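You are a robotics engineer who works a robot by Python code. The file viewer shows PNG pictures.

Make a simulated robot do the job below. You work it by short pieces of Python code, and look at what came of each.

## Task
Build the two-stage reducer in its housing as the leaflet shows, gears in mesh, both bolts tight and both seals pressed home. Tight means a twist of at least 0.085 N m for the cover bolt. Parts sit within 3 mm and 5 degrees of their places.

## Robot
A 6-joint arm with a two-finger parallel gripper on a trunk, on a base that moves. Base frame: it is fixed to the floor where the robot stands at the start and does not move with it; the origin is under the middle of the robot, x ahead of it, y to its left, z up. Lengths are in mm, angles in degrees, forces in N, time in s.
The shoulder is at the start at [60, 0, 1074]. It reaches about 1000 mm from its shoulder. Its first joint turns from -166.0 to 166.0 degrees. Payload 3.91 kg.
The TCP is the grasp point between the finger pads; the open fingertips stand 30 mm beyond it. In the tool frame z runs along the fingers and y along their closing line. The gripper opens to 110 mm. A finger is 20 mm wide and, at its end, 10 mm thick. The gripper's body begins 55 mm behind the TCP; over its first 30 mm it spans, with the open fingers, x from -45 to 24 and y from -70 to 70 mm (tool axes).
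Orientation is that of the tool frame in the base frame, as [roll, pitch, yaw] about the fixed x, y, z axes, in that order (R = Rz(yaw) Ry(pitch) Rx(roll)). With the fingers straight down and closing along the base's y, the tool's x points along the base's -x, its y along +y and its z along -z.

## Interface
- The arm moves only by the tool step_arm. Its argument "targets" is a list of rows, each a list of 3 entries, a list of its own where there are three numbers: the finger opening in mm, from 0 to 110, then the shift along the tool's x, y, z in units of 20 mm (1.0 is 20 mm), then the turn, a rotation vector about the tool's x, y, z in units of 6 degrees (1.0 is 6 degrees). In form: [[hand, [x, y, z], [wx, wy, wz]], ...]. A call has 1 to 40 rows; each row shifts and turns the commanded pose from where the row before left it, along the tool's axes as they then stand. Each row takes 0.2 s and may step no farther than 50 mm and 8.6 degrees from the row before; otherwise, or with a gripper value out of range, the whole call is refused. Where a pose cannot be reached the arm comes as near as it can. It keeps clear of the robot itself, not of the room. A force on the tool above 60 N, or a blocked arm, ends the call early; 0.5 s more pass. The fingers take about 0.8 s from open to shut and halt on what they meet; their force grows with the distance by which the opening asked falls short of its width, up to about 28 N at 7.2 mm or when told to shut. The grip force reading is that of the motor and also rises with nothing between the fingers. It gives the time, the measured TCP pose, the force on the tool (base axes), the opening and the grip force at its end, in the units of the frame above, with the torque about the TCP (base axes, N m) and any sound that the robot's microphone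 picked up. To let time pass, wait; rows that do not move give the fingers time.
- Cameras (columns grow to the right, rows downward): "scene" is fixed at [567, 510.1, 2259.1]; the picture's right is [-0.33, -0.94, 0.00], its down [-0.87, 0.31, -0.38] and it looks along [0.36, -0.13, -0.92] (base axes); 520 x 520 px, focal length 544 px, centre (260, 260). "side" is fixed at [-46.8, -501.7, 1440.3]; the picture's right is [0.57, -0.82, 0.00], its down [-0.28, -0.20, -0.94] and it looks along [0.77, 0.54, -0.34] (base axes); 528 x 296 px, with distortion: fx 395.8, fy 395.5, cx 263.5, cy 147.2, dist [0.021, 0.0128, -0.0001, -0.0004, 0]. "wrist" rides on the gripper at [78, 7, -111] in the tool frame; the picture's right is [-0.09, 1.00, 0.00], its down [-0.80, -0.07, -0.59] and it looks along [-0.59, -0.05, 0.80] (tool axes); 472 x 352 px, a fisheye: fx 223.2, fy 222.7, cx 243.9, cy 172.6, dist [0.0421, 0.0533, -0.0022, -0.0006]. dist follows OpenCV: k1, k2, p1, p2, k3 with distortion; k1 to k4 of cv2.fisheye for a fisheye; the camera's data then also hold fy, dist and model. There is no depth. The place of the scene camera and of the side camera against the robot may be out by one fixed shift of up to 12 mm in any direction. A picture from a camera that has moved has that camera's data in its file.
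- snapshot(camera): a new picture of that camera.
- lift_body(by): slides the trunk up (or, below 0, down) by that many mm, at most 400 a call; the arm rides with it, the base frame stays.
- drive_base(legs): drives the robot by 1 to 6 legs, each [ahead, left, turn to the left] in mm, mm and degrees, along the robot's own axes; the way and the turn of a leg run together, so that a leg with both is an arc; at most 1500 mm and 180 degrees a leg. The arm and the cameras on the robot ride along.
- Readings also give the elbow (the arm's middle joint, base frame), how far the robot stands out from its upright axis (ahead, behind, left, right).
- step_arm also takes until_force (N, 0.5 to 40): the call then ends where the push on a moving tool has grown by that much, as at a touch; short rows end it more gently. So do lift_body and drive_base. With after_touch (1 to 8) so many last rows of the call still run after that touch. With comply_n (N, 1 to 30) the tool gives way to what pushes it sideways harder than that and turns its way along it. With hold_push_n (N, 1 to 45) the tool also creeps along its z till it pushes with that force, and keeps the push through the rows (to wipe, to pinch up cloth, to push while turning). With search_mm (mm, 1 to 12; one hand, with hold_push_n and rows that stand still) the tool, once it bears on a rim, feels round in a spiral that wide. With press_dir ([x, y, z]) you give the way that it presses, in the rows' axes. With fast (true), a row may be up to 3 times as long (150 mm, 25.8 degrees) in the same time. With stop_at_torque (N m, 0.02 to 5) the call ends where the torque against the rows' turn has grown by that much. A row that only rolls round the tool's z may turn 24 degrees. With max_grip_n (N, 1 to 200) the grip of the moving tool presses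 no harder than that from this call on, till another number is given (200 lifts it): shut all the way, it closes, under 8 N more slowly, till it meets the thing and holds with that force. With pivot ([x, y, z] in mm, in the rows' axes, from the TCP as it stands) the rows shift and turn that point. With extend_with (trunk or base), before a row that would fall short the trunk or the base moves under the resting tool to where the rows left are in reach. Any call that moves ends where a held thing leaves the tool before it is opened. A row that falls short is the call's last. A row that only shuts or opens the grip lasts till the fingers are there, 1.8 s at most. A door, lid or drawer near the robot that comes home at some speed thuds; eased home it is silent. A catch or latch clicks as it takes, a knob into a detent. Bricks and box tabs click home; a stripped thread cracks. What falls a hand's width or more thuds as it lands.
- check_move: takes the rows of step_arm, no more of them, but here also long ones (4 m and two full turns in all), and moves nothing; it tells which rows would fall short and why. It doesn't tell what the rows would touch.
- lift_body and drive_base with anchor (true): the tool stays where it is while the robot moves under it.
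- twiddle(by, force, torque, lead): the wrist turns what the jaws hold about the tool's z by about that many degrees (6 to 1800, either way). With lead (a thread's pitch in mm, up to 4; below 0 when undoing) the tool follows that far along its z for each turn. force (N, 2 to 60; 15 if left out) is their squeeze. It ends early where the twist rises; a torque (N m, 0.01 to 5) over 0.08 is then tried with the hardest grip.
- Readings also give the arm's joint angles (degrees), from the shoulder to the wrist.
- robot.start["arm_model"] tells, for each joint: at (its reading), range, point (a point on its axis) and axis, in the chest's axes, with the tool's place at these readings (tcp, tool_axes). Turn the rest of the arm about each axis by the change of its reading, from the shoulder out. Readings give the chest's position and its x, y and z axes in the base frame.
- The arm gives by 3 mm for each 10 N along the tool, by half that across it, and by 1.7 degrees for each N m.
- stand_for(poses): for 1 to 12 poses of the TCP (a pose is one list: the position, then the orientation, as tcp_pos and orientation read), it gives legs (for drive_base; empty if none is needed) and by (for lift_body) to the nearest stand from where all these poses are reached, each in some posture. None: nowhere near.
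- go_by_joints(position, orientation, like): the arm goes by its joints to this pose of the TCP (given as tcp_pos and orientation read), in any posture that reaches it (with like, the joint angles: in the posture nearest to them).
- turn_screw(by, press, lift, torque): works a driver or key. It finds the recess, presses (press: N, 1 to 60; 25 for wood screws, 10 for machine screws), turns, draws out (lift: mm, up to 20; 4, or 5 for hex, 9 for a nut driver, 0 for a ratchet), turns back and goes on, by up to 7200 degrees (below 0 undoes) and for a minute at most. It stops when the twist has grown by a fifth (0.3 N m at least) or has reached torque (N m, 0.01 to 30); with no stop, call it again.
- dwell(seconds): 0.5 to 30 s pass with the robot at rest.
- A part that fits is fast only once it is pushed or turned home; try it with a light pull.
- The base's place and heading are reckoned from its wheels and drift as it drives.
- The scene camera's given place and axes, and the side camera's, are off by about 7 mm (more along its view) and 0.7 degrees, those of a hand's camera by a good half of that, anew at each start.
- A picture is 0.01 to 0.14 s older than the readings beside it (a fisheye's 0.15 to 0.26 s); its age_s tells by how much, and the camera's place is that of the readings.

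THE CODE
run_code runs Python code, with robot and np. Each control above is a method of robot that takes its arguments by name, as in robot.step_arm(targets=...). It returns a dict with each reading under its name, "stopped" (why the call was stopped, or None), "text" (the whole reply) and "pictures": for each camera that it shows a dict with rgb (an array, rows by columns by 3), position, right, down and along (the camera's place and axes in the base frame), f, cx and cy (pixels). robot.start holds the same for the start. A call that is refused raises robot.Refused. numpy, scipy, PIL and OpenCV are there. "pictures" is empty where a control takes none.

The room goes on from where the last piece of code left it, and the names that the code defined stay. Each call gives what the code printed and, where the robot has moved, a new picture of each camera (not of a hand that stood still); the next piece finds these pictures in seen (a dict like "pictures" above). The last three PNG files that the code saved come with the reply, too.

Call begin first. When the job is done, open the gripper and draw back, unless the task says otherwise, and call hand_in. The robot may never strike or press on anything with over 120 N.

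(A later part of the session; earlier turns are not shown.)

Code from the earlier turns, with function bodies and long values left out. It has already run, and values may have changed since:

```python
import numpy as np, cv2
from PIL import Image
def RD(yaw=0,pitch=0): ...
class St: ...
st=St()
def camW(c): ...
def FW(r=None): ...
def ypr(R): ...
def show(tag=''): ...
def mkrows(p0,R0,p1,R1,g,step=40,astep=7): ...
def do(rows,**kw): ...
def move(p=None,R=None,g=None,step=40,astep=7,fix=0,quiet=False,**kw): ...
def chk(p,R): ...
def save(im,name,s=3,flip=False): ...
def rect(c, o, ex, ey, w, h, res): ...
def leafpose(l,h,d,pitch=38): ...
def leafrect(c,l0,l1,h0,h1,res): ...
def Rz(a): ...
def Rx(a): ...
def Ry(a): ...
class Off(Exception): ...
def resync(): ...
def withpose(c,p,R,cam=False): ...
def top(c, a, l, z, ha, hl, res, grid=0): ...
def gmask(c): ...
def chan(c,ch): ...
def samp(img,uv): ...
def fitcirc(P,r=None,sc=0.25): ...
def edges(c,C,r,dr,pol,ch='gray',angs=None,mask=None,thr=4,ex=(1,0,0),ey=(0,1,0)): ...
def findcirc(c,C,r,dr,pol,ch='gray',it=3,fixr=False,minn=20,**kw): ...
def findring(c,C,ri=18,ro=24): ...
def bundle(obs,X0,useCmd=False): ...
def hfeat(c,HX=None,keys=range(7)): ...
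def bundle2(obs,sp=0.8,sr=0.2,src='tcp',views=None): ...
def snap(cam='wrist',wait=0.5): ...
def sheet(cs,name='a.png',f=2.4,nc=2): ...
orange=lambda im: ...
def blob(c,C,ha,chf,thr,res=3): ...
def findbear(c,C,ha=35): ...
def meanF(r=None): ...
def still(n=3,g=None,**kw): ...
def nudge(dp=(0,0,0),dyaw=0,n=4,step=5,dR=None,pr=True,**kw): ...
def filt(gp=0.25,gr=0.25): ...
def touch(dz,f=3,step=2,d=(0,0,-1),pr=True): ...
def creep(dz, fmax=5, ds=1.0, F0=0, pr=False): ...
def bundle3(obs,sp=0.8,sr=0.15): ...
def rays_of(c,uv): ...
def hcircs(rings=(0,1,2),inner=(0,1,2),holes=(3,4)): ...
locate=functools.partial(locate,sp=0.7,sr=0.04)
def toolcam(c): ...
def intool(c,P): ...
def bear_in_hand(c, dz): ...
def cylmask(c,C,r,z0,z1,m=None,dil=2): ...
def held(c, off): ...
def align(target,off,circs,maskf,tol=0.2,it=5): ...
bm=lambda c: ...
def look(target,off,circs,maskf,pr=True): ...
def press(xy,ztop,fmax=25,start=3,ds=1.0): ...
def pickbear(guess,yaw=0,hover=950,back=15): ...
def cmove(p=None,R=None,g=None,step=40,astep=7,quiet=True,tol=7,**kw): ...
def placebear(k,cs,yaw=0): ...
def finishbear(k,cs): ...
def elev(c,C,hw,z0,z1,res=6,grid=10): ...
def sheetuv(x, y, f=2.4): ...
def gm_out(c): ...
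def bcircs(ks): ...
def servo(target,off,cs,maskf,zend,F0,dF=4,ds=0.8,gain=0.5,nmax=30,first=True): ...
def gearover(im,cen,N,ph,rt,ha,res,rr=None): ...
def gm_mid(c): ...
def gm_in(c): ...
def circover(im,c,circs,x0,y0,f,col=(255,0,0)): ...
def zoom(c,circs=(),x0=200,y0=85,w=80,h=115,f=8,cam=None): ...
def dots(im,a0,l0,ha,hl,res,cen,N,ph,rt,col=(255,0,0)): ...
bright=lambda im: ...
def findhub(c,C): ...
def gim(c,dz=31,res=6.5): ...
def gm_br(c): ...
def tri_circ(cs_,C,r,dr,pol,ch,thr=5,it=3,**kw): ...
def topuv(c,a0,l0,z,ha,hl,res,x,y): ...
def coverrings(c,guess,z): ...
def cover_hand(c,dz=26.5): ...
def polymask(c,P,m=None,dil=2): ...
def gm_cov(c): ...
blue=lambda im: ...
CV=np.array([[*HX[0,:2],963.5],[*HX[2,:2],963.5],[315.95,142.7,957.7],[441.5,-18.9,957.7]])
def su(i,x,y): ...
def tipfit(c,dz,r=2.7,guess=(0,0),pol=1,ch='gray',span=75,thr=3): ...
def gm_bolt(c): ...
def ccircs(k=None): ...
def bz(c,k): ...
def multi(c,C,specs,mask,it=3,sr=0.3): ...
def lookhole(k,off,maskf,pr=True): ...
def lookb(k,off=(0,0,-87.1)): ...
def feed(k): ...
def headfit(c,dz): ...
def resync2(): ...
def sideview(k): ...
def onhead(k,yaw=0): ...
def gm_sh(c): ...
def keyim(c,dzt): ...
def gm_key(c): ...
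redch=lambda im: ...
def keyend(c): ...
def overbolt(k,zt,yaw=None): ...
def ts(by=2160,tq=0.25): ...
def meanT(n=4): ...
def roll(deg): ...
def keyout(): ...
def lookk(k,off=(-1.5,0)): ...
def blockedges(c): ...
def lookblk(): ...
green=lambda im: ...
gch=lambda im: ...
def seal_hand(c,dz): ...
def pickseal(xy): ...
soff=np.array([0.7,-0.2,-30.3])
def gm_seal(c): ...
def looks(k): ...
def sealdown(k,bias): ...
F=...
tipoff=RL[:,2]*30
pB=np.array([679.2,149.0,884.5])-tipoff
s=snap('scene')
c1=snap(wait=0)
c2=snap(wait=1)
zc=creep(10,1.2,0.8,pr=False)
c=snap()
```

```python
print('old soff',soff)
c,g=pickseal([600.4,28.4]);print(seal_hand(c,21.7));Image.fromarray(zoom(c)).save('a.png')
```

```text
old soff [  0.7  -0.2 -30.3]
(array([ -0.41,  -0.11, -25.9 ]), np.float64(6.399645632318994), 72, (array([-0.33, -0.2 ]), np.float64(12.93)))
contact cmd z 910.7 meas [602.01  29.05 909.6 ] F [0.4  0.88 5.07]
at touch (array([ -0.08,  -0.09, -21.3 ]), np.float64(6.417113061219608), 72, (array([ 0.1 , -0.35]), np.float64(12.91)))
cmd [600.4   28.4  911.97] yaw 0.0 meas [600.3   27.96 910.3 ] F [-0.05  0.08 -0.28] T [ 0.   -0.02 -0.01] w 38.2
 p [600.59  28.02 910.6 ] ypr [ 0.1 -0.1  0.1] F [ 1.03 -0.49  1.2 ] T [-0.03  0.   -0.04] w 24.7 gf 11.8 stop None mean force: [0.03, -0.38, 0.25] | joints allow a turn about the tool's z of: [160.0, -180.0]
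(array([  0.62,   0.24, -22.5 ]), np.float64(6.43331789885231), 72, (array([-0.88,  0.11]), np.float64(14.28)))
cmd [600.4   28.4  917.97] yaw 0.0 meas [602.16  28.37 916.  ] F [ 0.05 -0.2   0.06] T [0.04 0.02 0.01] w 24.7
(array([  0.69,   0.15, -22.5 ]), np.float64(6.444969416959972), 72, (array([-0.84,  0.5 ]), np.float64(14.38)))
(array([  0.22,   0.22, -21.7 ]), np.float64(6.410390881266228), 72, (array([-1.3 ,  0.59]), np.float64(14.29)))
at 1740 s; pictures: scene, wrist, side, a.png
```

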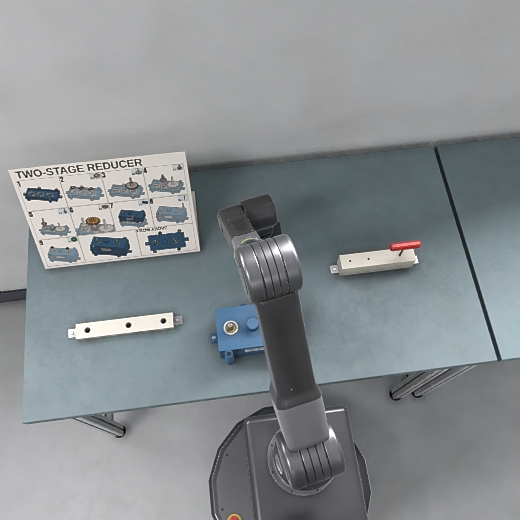

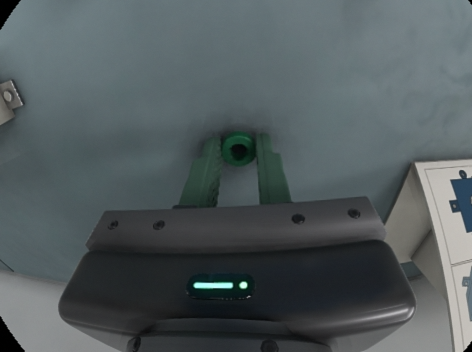

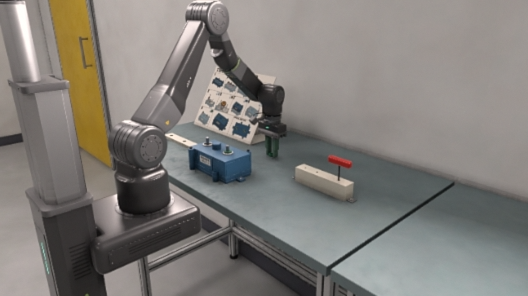

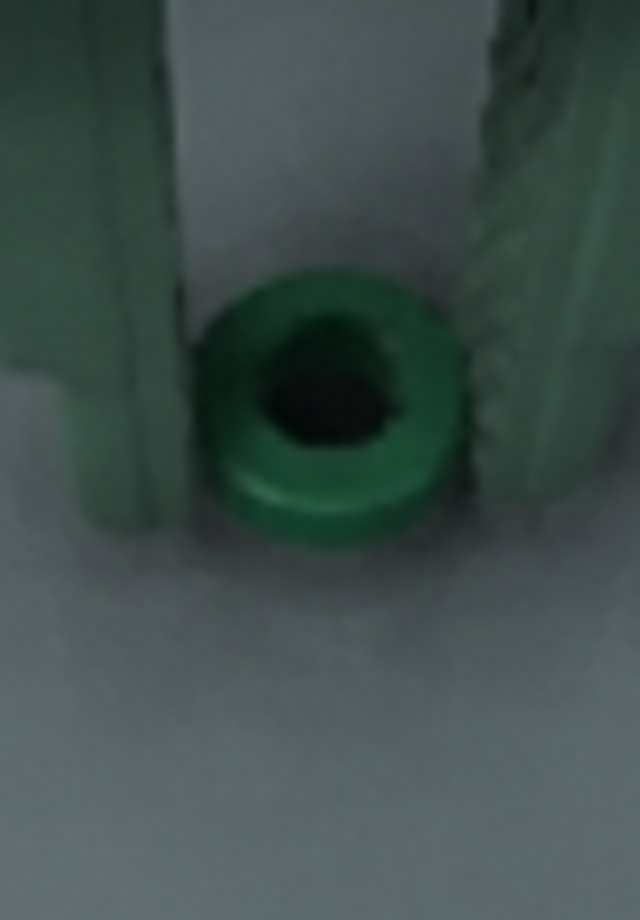

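```python
soff=np.array([0.25,0.15,-30.3])
cmove([490,100,925],step=15);show()
cmove([480,110,1034],step=15);cmove([CV[0,0]-soff[0],CV[0,1]-soff[1],1032],step=12)
cmove([st.cp[0],st.cp[1],1024],step=4);still(3)
c,e,z=looks(0);print(seal_hand(c,21.7));sheet([c],'a.png',nc=1);show()
```

```text
p [488.64 100.88 924.6 ] ypr [ 0.1 -0.2  0.1] F [-0.61 -0.03 -0.3 ] T [ 0.   -0.01  0.01] w 24.7 gf 11.2 stop None mean force: [0.01, 0.26, -0.12] | joints allow a turn about the tool's z of: [150.0, -190.0]
err [0.19 1.57] z 992.6 [41, 45] dz 0.7
(array([  0.79,  -0.18, -21.7 ]), np.float64(7.225642917146591), 68, (array([-0.83,  1.79]), np.float64(14.71)))
 p [ 379.21  129.14 1022.2 ] ypr [ 0.1 -0.1  0.1] F [ 0.53 -0.09  0.1 ] T [0.02 0.   0.01] w 24.7 gf 11.2 stop None mean force: [-0.15, 0.39, -0.06] | joints allow a turn about the tool's z of: [140.0, -200.0]
at 1749 s; pictures: scene, wrist, side, a.png
```

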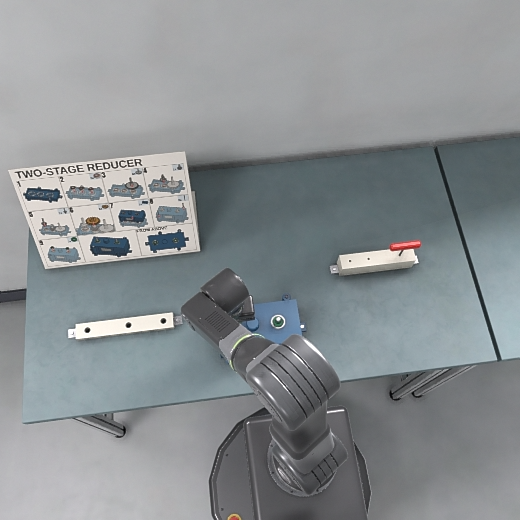

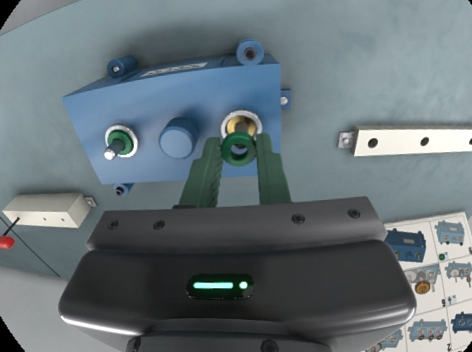

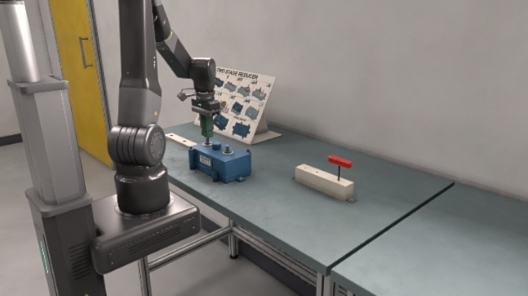

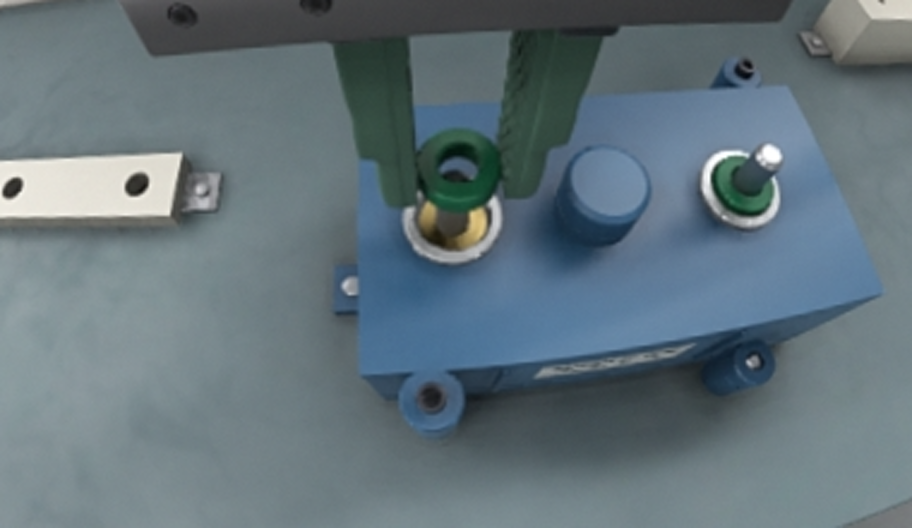

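```python
nudge([0,0.8,0],pr=False);c,e,z=looks(0)
c,z=sealdown(0,np.array([0.,0.]));sheet([c],'a.png',nc=1);show()
```

```text
err [-0.34  1.17] z 992.1 [41, 44] dz 0.6
err [-0.36  1.17] z 992.1 [41, 42] dz 0.6
F [-0.26  0.02 -0.19] err [0.43 0.33] z 992.3 [41, 45] dz 0.0
F [-0.13 -0.22  0.17] err [ 0.01 -0.27] z 991.5 [41, 44] dz 0.4
F [-0.13  0.14 -0.08] err [-0.49  0.18] z 990.0 [40, 44] dz -0.1
F [-0.23 -0.34  0.2 ] err [ 0.03 -0.36] z 989.7 [40, 45] dz -0.7
F [ 0.24 -0.08 -0.06] err [-0.29  0.11] z 988.5 [40, 45] dz -0.0
F [0.25 0.17 0.03] err [-0.28  0.11] z 988.5 [40, 45] dz -0.0
F [-0.02  0.11 -0.36] err [-0.08  0.15] z 986.3 [37, 44] dz 0.1
F [ 0.15 -0.09 -0.13] err [-0.18  0.61] z 986.1 [38, 44] dz -0.7
F [ 0.17 -0.19 -0.11] err [ 0.02 -0.13] z 984.8 [36, 44] dz -0.1
F [-0.04 -1.11  0.27] err [-0.25 -0.31] z 983.6 [36, 47] dz -0.9
F [ 0.27 -1.06  0.86] err [-0.26 -0.35] z 983.6 [36, 45] dz -0.9
F [0.08 0.12 0.21] err [0.08 0.48] z 981.9 [35, 45] dz -0.3
F [-0.16 -0.01 -0.32] err [-0.23 -0.12] z 978.9 [33, 45] dz -0.1
F [-0.07 -0.04 -0.02] err [-0.37  0.25] z 976.5 [32, 45] dz -0.6
F [ 0.1   0.35 -0.27] err [ 0.6 -0.1] z 972.9 [28, 45] dz 0.4
F [ 0.3  -0.7   0.13] err [ 0.08 -0.63] z 969.5 [24, 46] dz -0.5
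F [ 0.34 -1.53  0.63] err [ 0.42 -0.33] z 967.0 [23, 44] dz 1.1
F [ 0.42 -1.49  0.32] err [ 0.37 -0.39] z 966.8 [23, 44] dz 1.0
F [-0.19 -1.45  0.42] err [ 0.04 -0.48] z 966.6 [23, 45] dz 0.9
F [-0.3  -0.1  -0.23] err [-0.19 -0.12] z 965.4 [23, 45] dz 0.1
F [ 0.21 -0.72  0.22] err [ 0.18 -0.62] z 963.9 [22, 46] dz 1.0
F [-0.18  0.22  2.75] err [-0.05 -0.32] z 963.7 [21, 46] dz 1.2
 p [379.5  131.56 992.8 ] ypr [ 0.1 -0.1  0.1] F [-1.15 -0.36  2.8 ] T [-0.01 -0.01  0.03] w 24.7 gf 11.3 stop None mean force: [-0.13, 0.25, 2.75] | joints allow a turn about the tool's z of: [140.0, -200.0]
at 1774 s; pictures: scene, wrist, side, a.png
```

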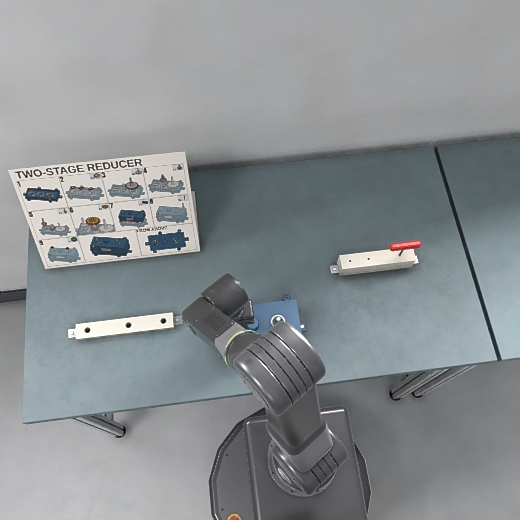

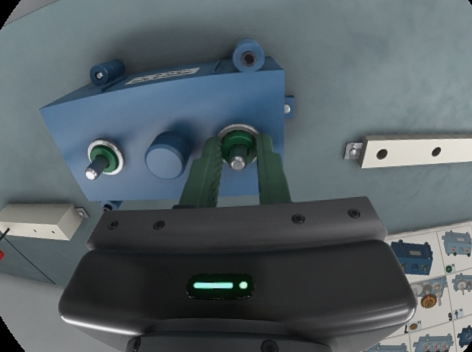

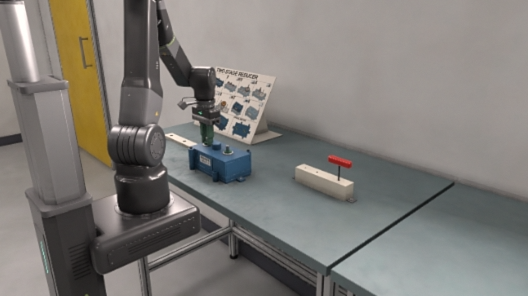

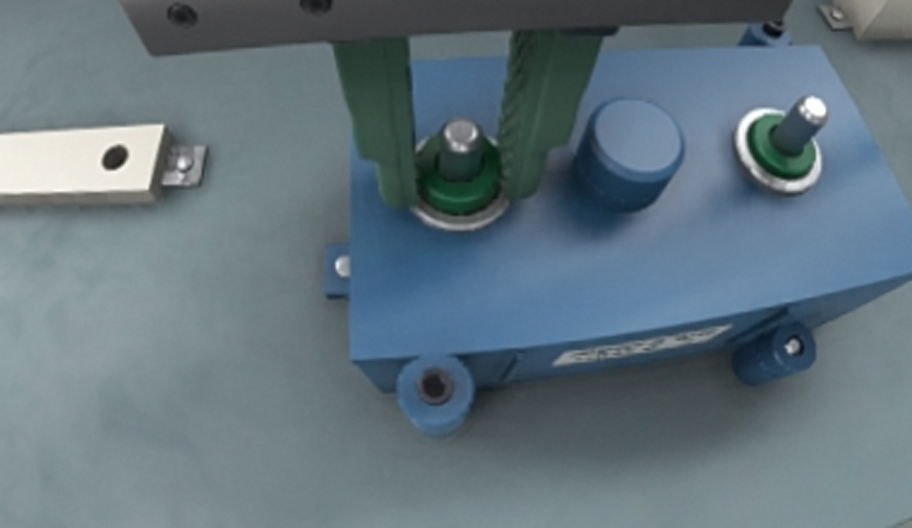

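```python
nudge([0,0,0.8]);still(6,g=31);show()
cmove([st.cp[0],st.cp[1]-0.3,1008],step=5);c1=snap()
still(6,g=15,max_grip_n=200)
cmove([st.cp[0],st.cp[1],1004],step=4)
for i in range(26):
    F=nudge([0,0,-0.8 if F[2]<8 else -1.3],n=3)
    if F[2]>40: break
c2=snap(wait=0);sheet([c1,c2],'a.png')
```

```text
cmd [377.72 130.49 995.  ] yaw 0.1 meas [378.25 129.34 993.7 ] F [ 0.4  -0.29  1.06] T [ 0.02 -0.01 -0.02] w 24.7
 p [378.7  129.13 993.8 ] ypr [ 0.1 -0.2 -0. ] F [ 0.13 -0.59 -0.4 ] T [-0.01 -0.01 -0.02] w 30.6 gf 0.1 stop None mean force: [0.12, 0.11, 0.55] | joints allow a turn about the tool's z of: [140.0, -200.0]
cmd [ 377.72  130.19 1002.7 ] yaw 0.1 meas [ 378.59  130.13 1002.8 ] F [-0.19 -0.01 -0.07] T [-0.02 -0.01  0.  ] w 14.8
cmd [ 377.72  130.19 1001.9 ] yaw 0.1 meas [ 378.79  129.66 1002.4 ] F [-0.09 -0.38 -0.06] T [0.02 0.01 0.  ] w 14.8
cmd [ 377.72  130.19 1001.1 ] yaw 0.1 meas [ 378.99  129.71 1001.1 ] F [ 0.17 -0.14  0.39] T [0.   0.03 0.  ] w 14.8
cmd [ 377.72  130.19 1000.3 ] yaw 0.1 meas [ 378.99  129.71 1001.1 ] F [ 0.18 -0.06 -0.27] T [ 0.   -0.01  0.  ] w 14.8
cmd [377.72 130.19 999.5 ] yaw 0.1 meas [379.5 128.8 998.4] F [ 0.4  -0.17  0.08] T [ 0.01  0.01 -0.03] w 14.8
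cmd [377.72 130.19 998.7 ] yaw 0.1 meas [378.74 128.53 998.1 ] F [ 0.4  -0.65  1.57] T [ 0.06 -0.03 -0.04] w 14.8 heard: snap
cmd [377.72 130.19 997.9 ] yaw 0.1 meas [378.74 128.53 998.1 ] F [ 0.07 -0.27  1.44] T [ 0.   -0.01 -0.02] w 14.8
cmd [377.72 130.19 997.1 ] yaw 0.1 meas [378.71 128.62 998.1 ] F [-0.79 -1.58  3.97] T [-0.02 -0.01  0.04] w 14.7
cmd [377.72 130.19 996.3 ] yaw 0.1 meas [378.74 128.53 998.1 ] F [-0.94  0.33  6.69] T [ 0.08  0.02 -0.02] w 14.7
cmd [377.72 130.19 995.5 ] yaw 0.1 meas [378.76 128.43 998.1 ] F [-1.07  0.87  9.54] T [0.04 0.02 0.04] w 14.7
cmd [377.72 130.19 994.2 ] yaw 0.1 meas [378.86 128.45 998.1 ] F [-1.21  0.86 12.18] T [0.04 0.07 0.01] w 14.7
cmd [377.72 130.19 992.9 ] yaw 0.1 meas [378.78 128.33 998.1 ] F [-1.34  0.64 17.96] T [0.01 0.07 0.04] w 14.4
cmd [377.72 130.19 991.6 ] yaw 0.1 meas [378.83 128.55 998.  ] F [-1.64 -2.07 20.04] T [-0.03  0.04 -0.02] w 14.4
cmd [377.72 130.19 990.3 ] yaw 0.1 meas [378.83 128.55 998.  ] F [-1.82 -2.22 24.81] T [-0.08  0.02  0.  ] w 14.3
cmd [377.72 130.19 989.  ] yaw 0.1 meas [378.83 128.55 998.  ] F [-2.41 -1.77 28.22] T [-0.06  0.08  0.03] w 14.3
cmd [377.72 130.19 987.7 ] yaw 0.1 meas [378.81 128.65 998.  ] F [-2.08 -1.99 31.03] T [-0.1   0.07  0.05] w 14.7
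cmd [377.72 130.19 986.4 ] yaw 0.1 meas [379.13 128.61 998.  ] F [-4.39 -1.49 33.36] T [-0.05  0.18  0.05] w 14.7
cmd [377.72 130.19 985.1 ] yaw 0.1 meas [379.13 128.61 998.  ] F [-2.27 -0.29 35.85] T [-0.05  0.14 -0.02] w 14.2
cmd [377.72 130.19 983.8 ] yaw 0.1 meas [379.13 128.61 998.  ] F [-2.49  0.32 38.56] T [-0.01  0.11  0.01] w 14.2
cmd [377.72 130.19 982.5 ] yaw 0.1 meas [379.03 128.59 998.  ] F [-2.92 -0.13 44.34] T [-0.04  0.06  0.01] w 14.1
at 1799 s; pictures: scene, wrist, side, a.png
```

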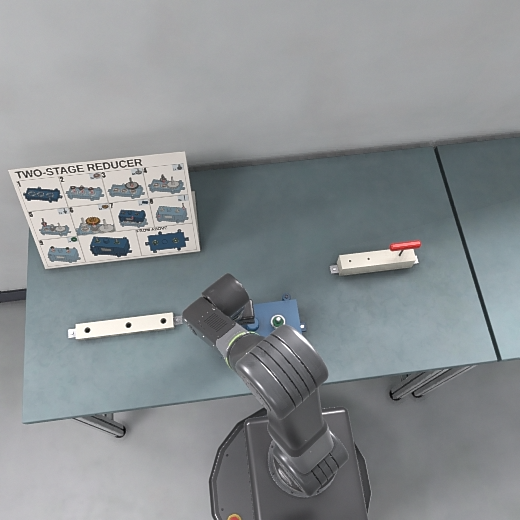

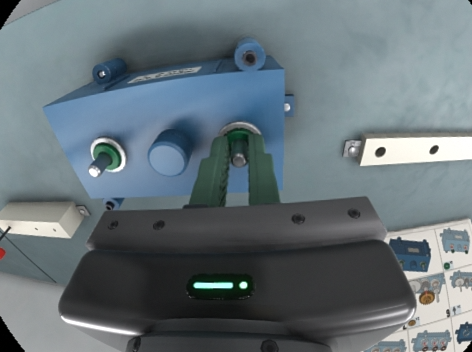

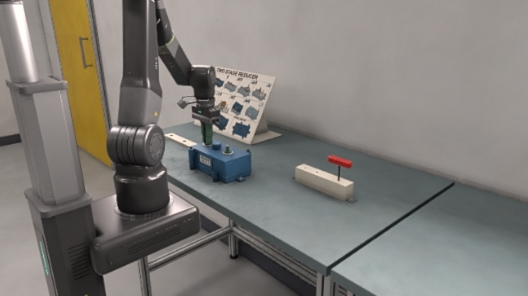

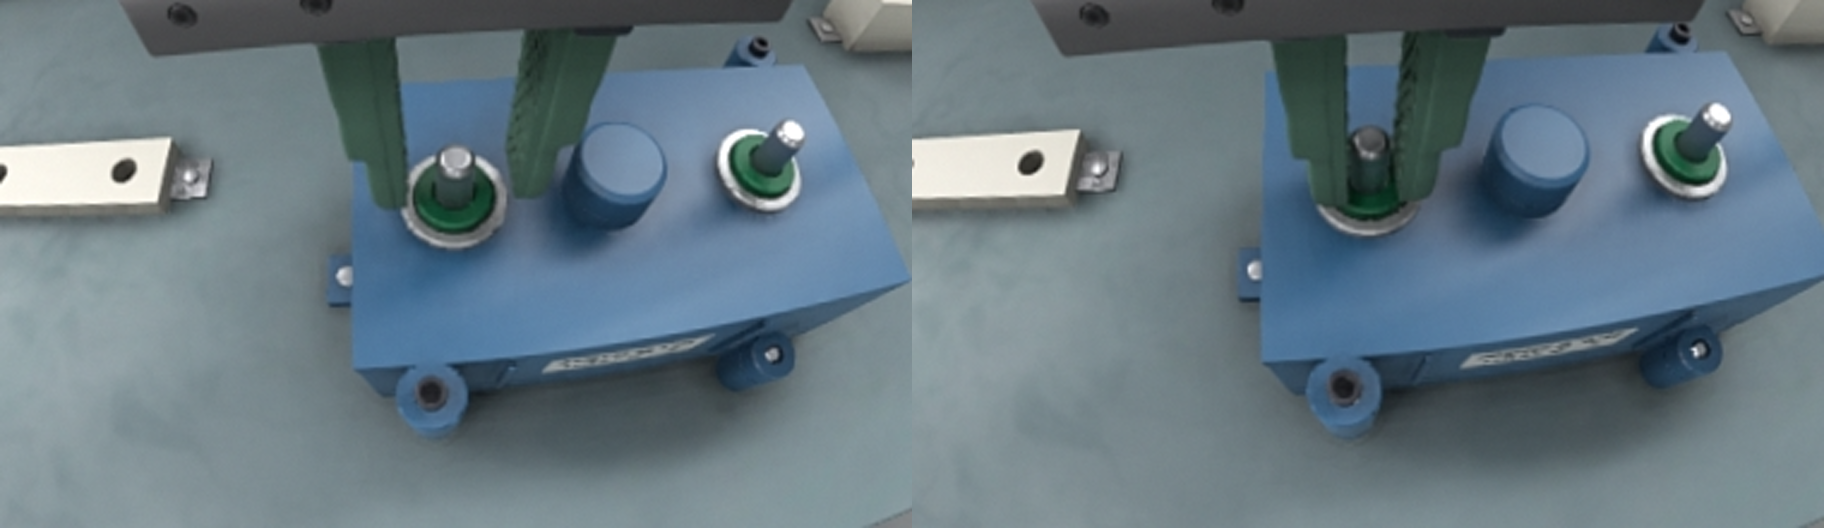

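```python
cmove([st.cp[0]+0.5,st.cp[1],999],step=4,tol=20);nudge([0,0,2]);still(5,g=31)
def pulltest():
    cmove([st.cp[0],st.cp[1],996.5],step=3);zc=creep(5,1.5,0.6);nudge([0,0,zc+0.9-st.cp[2]])
    still(8,g=0,max_grip_n=6);show();c1=snap(wait=0)
    for i in range(5):
        F=nudge([0,0,0.6],n=3)
        if F[2]<-1.8: break
    c2=snap(wait=0);still(6,g=31,max_grip_n=200);cmove([st.cp[0],st.cp[1],1008],step=5)
    return c1,c2
c1,c2=pulltest();Image.fromarray(np.hstack([zoom(c1),zoom(c2)])).save('a.png')
```

```text
cmd [ 378.22  130.19 1001.  ] yaw 0.1 meas [ 381.03  130.67 1000.5 ] F [-0.14  0.08  0.05] T [-0.    0.01  0.04] w 14.5
contact cmd z 994.4 meas [379.89 128.88 993.7 ] F [-0.52  0.12  3.58]
cmd [378.22 130.19 995.29] yaw 0.1 meas [378.88 129.27 994.8 ] F [-0.22  0.3   0.07] T [-0.01 -0.    0.01] w 30.8
 p [380.42 128.79 994.9 ] ypr [ 0.1 -0.1 -0.2] F [0.1  1.87 0.  ] T [0.   0.   0.03] w 24.8 gf 2.8 stop None mean force: [0.13, 0.27, -0.23] | joints allow a turn about the tool's z of: [140.0, -200.0]
cmd [378.22 130.19 995.89] yaw 0.1 meas [380.42 128.79 994.9 ] F [ 1.79  1.22 -0.09] T [ 0.01 -0.03  0.04] w 24.8
cmd [378.22 130.19 996.49] yaw 0.1 meas [380.3  128.87 994.9 ] F [ 1.69 -1.53 -0.14] T [-0.07 -0.02  0.04] w 24.8
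cmd [378.22 130.19 997.09] yaw 0.1 meas [380.2  129.77 995.3 ] F [ 1.18  0.37 -1.31] T [ 0.02 -0.04 -0.01] w 24.8
cmd [378.22 130.19 997.69] yaw 0.1 meas [380.2  129.77 995.3 ] F [ 1.12  0.78 -1.19] T [0.02 0.   0.05] w 24.8
STOP p [379.07 129.32 998.3 ] ypr [ 0.1 -0.1 -0.1] F [0.1  0.02 1.1 ] T [0.03 0.02 0.  ] w 15.9 gf 0.4 stop stopped in row 4: the held thing left the tool; the commanded pose is now the measured one mean force: [0.27, 0.95, 1.53] | joints allow a turn about the tool's z of: [140.0, -200.0] | stopped in row 4: the held thing left the tool; the commanded pose is now the measured one
at 1820 s; pictures: scene, wrist, side, a.png
```

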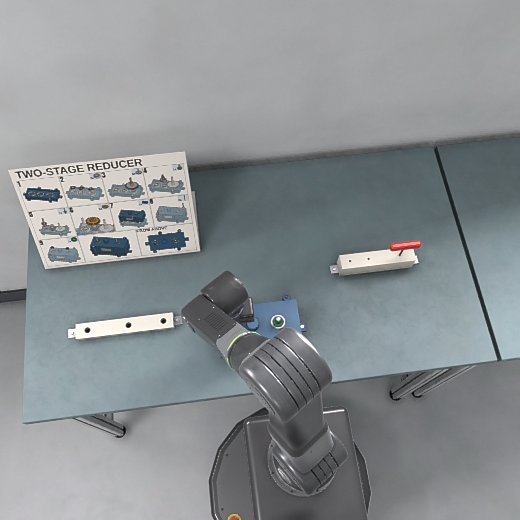

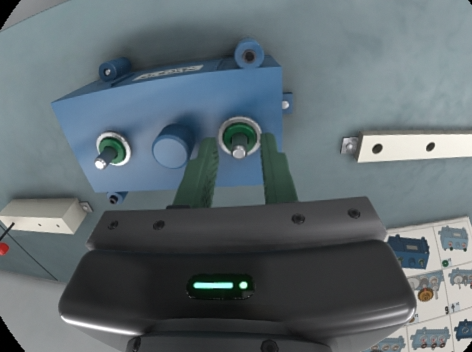

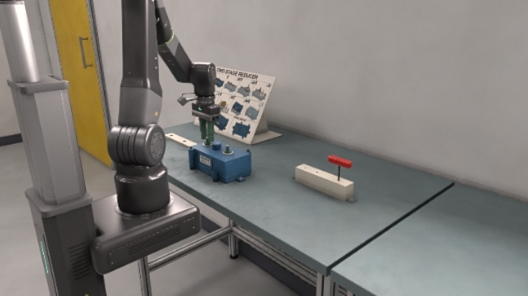

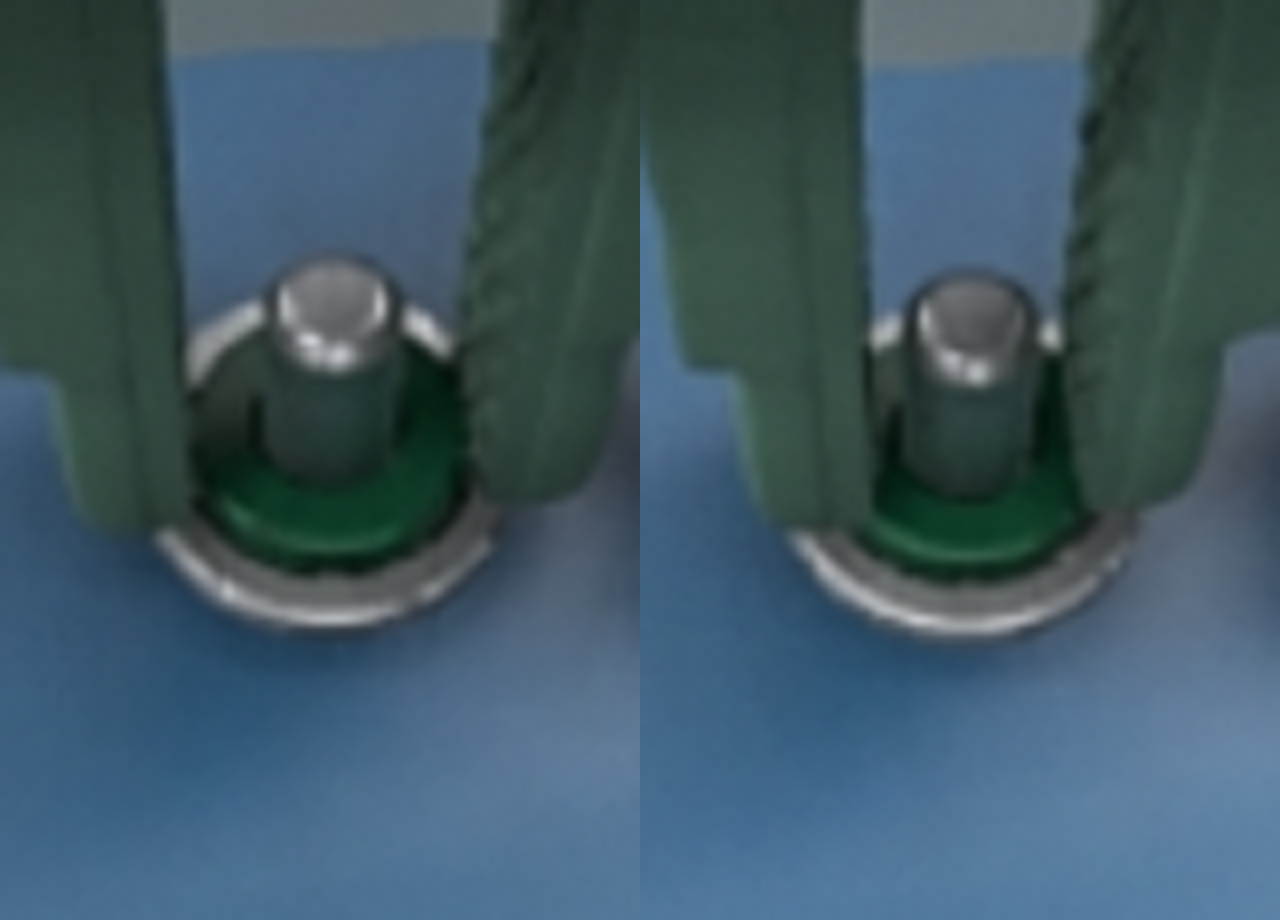

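```python
cmove([378.3,130.3,1008],RD(0));still(6,g=15,max_grip_n=200);cmove([378.3,130.3,1002],step=4)
F=np.zeros(3)
for i in range(20):
    F=nudge([0,0,-1.0 if F[2]<5 else -1.6],n=3)
    if F[2]>25: break
cmove([st.cp[0],st.cp[1],1000],step=4,tol=20);nudge([0,0,2]);still(4,g=26);cmove([st.cp[0],st.cp[1],1045],step=10)
cmove([CV[0,0],CV[0,1],1045],RD(-90),g=50);cmove([CV[0,0],CV[0,1]+15,1035],Rz(-90)@RD(0,38));c=snap()
c=locate(c,ccircs()[:2],pr=False,sr=0.02);e=elev(c,CV[0],22,945,995,14,5);Image.fromarray(e).save('a.png')
cmove([CV[0,0],CV[0,1],1060],RD(-90))
cmove([385,72,1080],RD(0),g=70);c=snap();Image.fromarray(cv2.resize(c['rgb'][:220,50:430][::-1,::-1],None,fx=3.5,fy=3.5,interpolation=cv2.INTER_CUBIC)).save('b.png')
```

```text
cmd [ 378.3  130.3 1001. ] yaw 0.0 meas [ 379.    131.04 1001.8 ] F [ 0.09 -0.21 -0.08] T [-0.    0.01 -0.01] w 15.1
cmd [ 378.3  130.3 1000. ] yaw 0.0 meas [378.35 130.28 999.9 ] F [-0.29 -0.03 -0.01] T [-0.02  0.02  0.  ] w 15.1
cmd [378.3 130.3 999. ] yaw 0.0 meas [378.97 129.81 999.1 ] F [0.23 0.19 0.11] T [0.01 0.01 0.01] w 15.1
cmd [378.3 130.3 998. ] yaw 0.0 meas [378.69 130.15 997.8 ] F [ 0.11 -0.67  2.6 ] T [-0.03 -0.02  0.03] w 15.1
cmd [378.3 130.3 997. ] yaw 0.0 meas [378.57 130.23 997.8 ] F [ 1.67 -1.58  4.07] T [-0.   -0.03 -0.01] w 15.1
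cmd [378.3 130.3 996. ] yaw 0.0 meas [378.57 130.23 997.8 ] F [1.28 0.24 6.76] T [-0.01 -0.03  0.03] w 15.1
cmd [378.3 130.3 994.4] yaw 0.0 meas [378.47 130.21 997.7 ] F [ 1.09  0.41 12.82] T [-0.02 -0.06  0.  ] w 15.1
cmd [378.3 130.3 992.8] yaw 0.0 meas [378.35 130.28 997.7 ] F [ 1.04 -0.51 16.22] T [-0.12 -0.01 -0.05] w 15.1
cmd [378.3 130.3 991.2] yaw 0.0 meas [378.35 130.28 997.7 ] F [ 1.16  0.37 20.35] T [-0.07 -0.05  0.01] w 15.1
cmd [378.3 130.3 989.6] yaw 0.0 meas [378.25 130.26 997.7 ] F [ 0.62  0.37 22.74] T [-0.04  0.    0.03] w 15.1
cmd [378.3 130.3 988. ] yaw 0.0 meas [378.23 130.36 997.7 ] F [ 0.56  0.66 28.39] T [-0.1   0.02  0.04] w 15.1
cmd [ 378.3  130.3 1002. ] yaw 0.0 meas [ 378.36  129.77 1002.9 ] F [ 0.03  0.25 -0.1 ] T [ 0.04  0.01 -0.01] w 15.1
at 1848 s; pictures: scene, wrist, side, a.png, b.png
```

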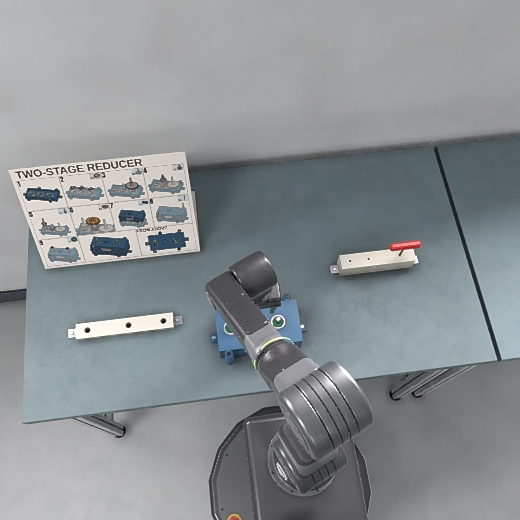

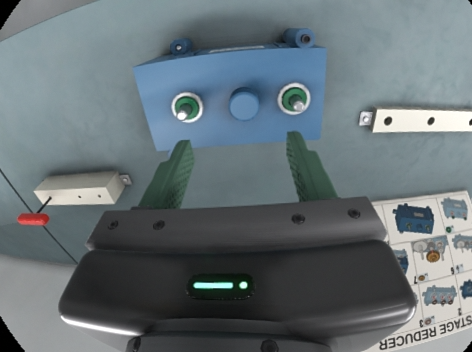

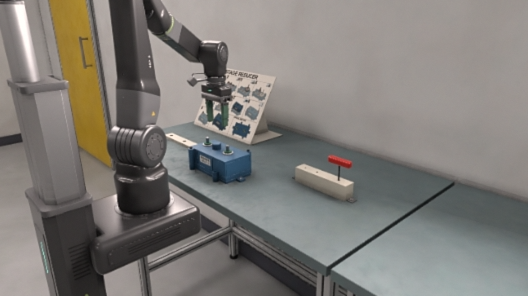

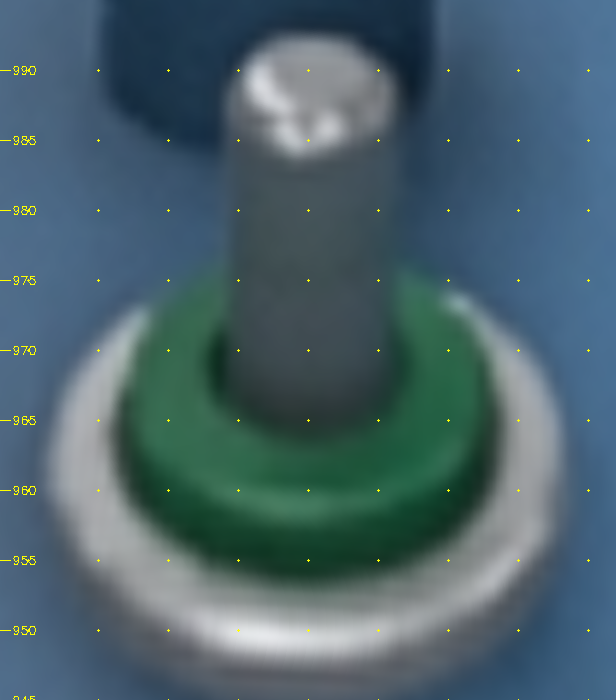

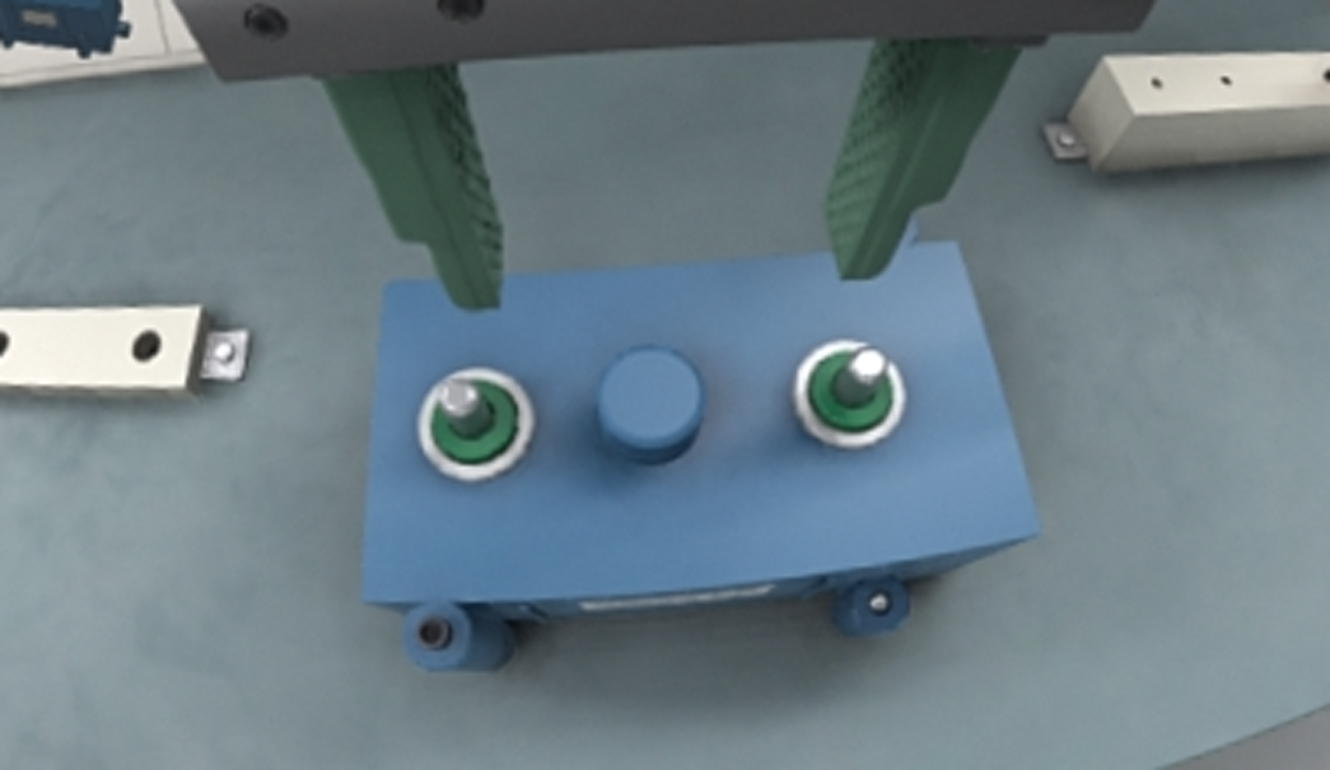

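```python
R=RD(0,35);p=[520,400,1040];print(chk(p,R))
cmove([420,200,1090],RD(0),g=100);cmove([490,400,1060],R);c=snap()
ey=np.array([-0.557,0,-1.]);ey/=np.linalg.norm(ey)
o=np.array([628+0.557*270,620,1150])
im=rect(c,o,[0,-1,0],ey,440,315,3);Image.fromarray(im).save('a.png');show()
```

```text
every row is in reach
 p [ 489.66  400.8  1057.8 ] ypr [ 0.2 35.   0.2] F [-0.36 -0.69 -0.1 ] T [-0.    0.02  0.03] w 99.9 gf 0.1 stop None mean force: [-0.12, -0.07, 0.18]
at 1853 s; pictures: scene, wrist, side, a.png
```

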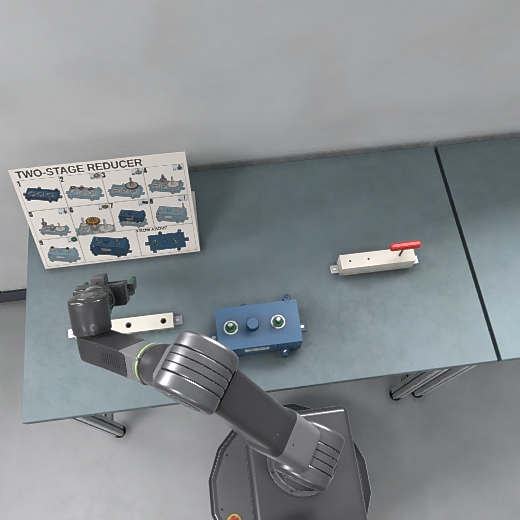

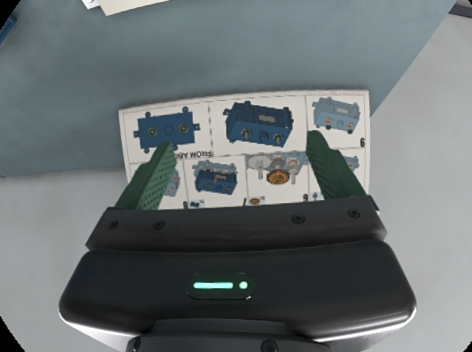

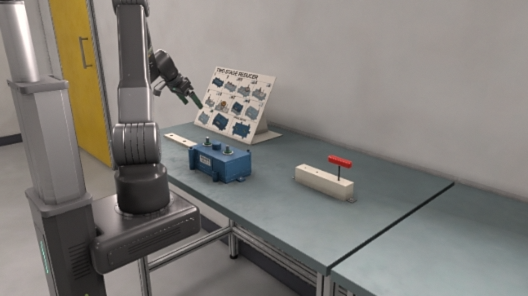

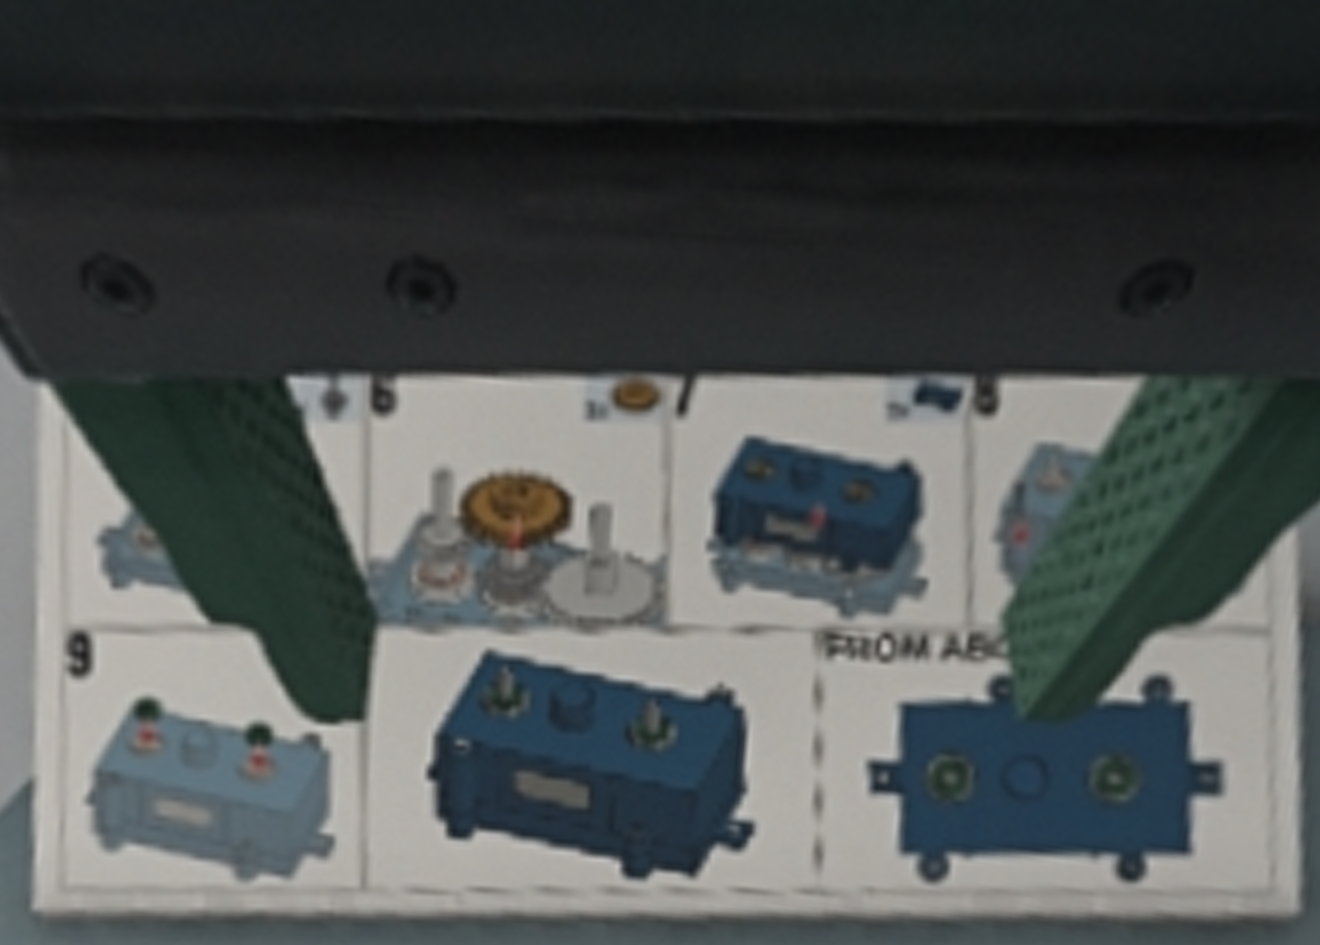

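```python
cmove([400,380,1170],RD(0),g=100);robot.dwell(seconds=2);s=snap('scene');d=snap('side');show()
Image.fromarray(cv2.resize(s['rgb'][140:400,0:450],None,fx=3,fy=3,interpolation=cv2.INTER_CUBIC)).save('a.png')
Image.fromarray(cv2.resize(d['rgb'][110:220,170:380],None,fx=6,fy=6,interpolation=cv2.INTER_CUBIC)).save('b.png')
```

```text
p [ 397.93  379.3  1170.6 ] ypr [ 0.3 -0.1 -0. ] F [0.07 0.63 0.4 ] T [ 0.   -0.02 -0.04] w 99.9 gf 0.0 stop None mean force: [0.32, 0.26, 0.09]
at 1858 s; pictures: scene, wrist, side, a.png, b.png
```

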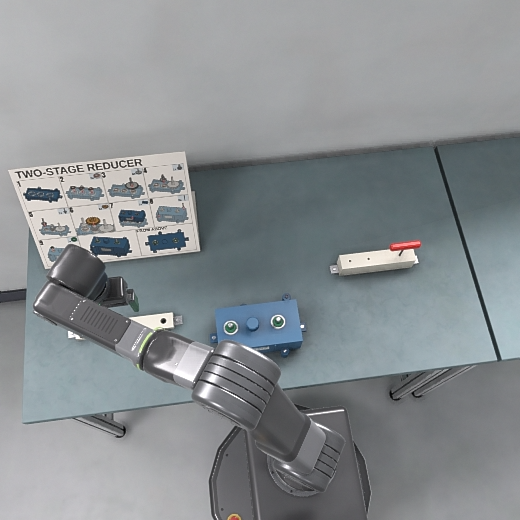

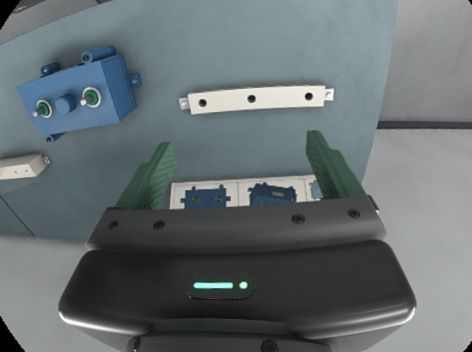

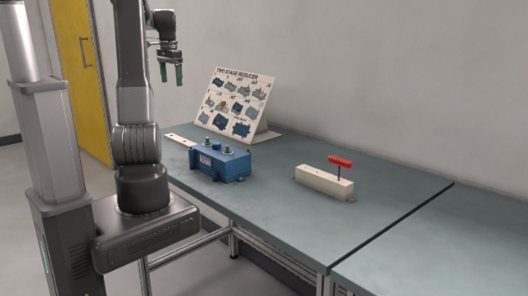

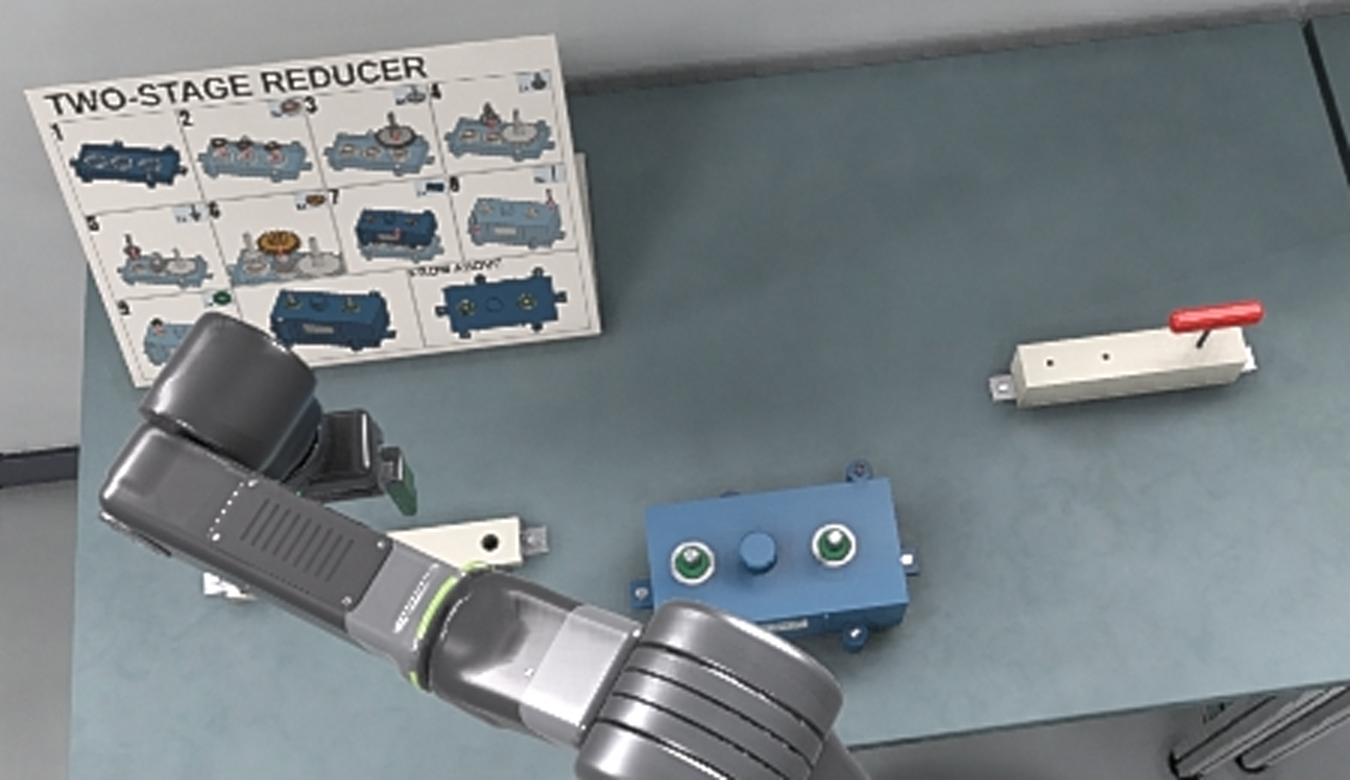

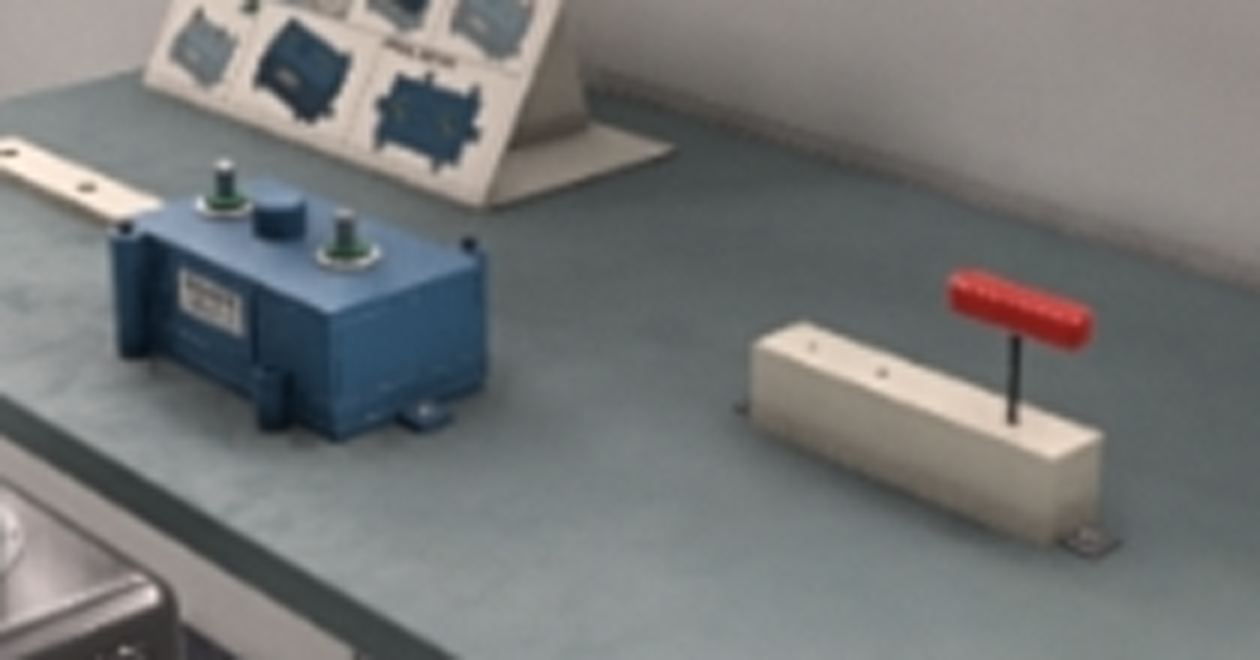

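Request:
hand_in()

```text
Handed in.
```

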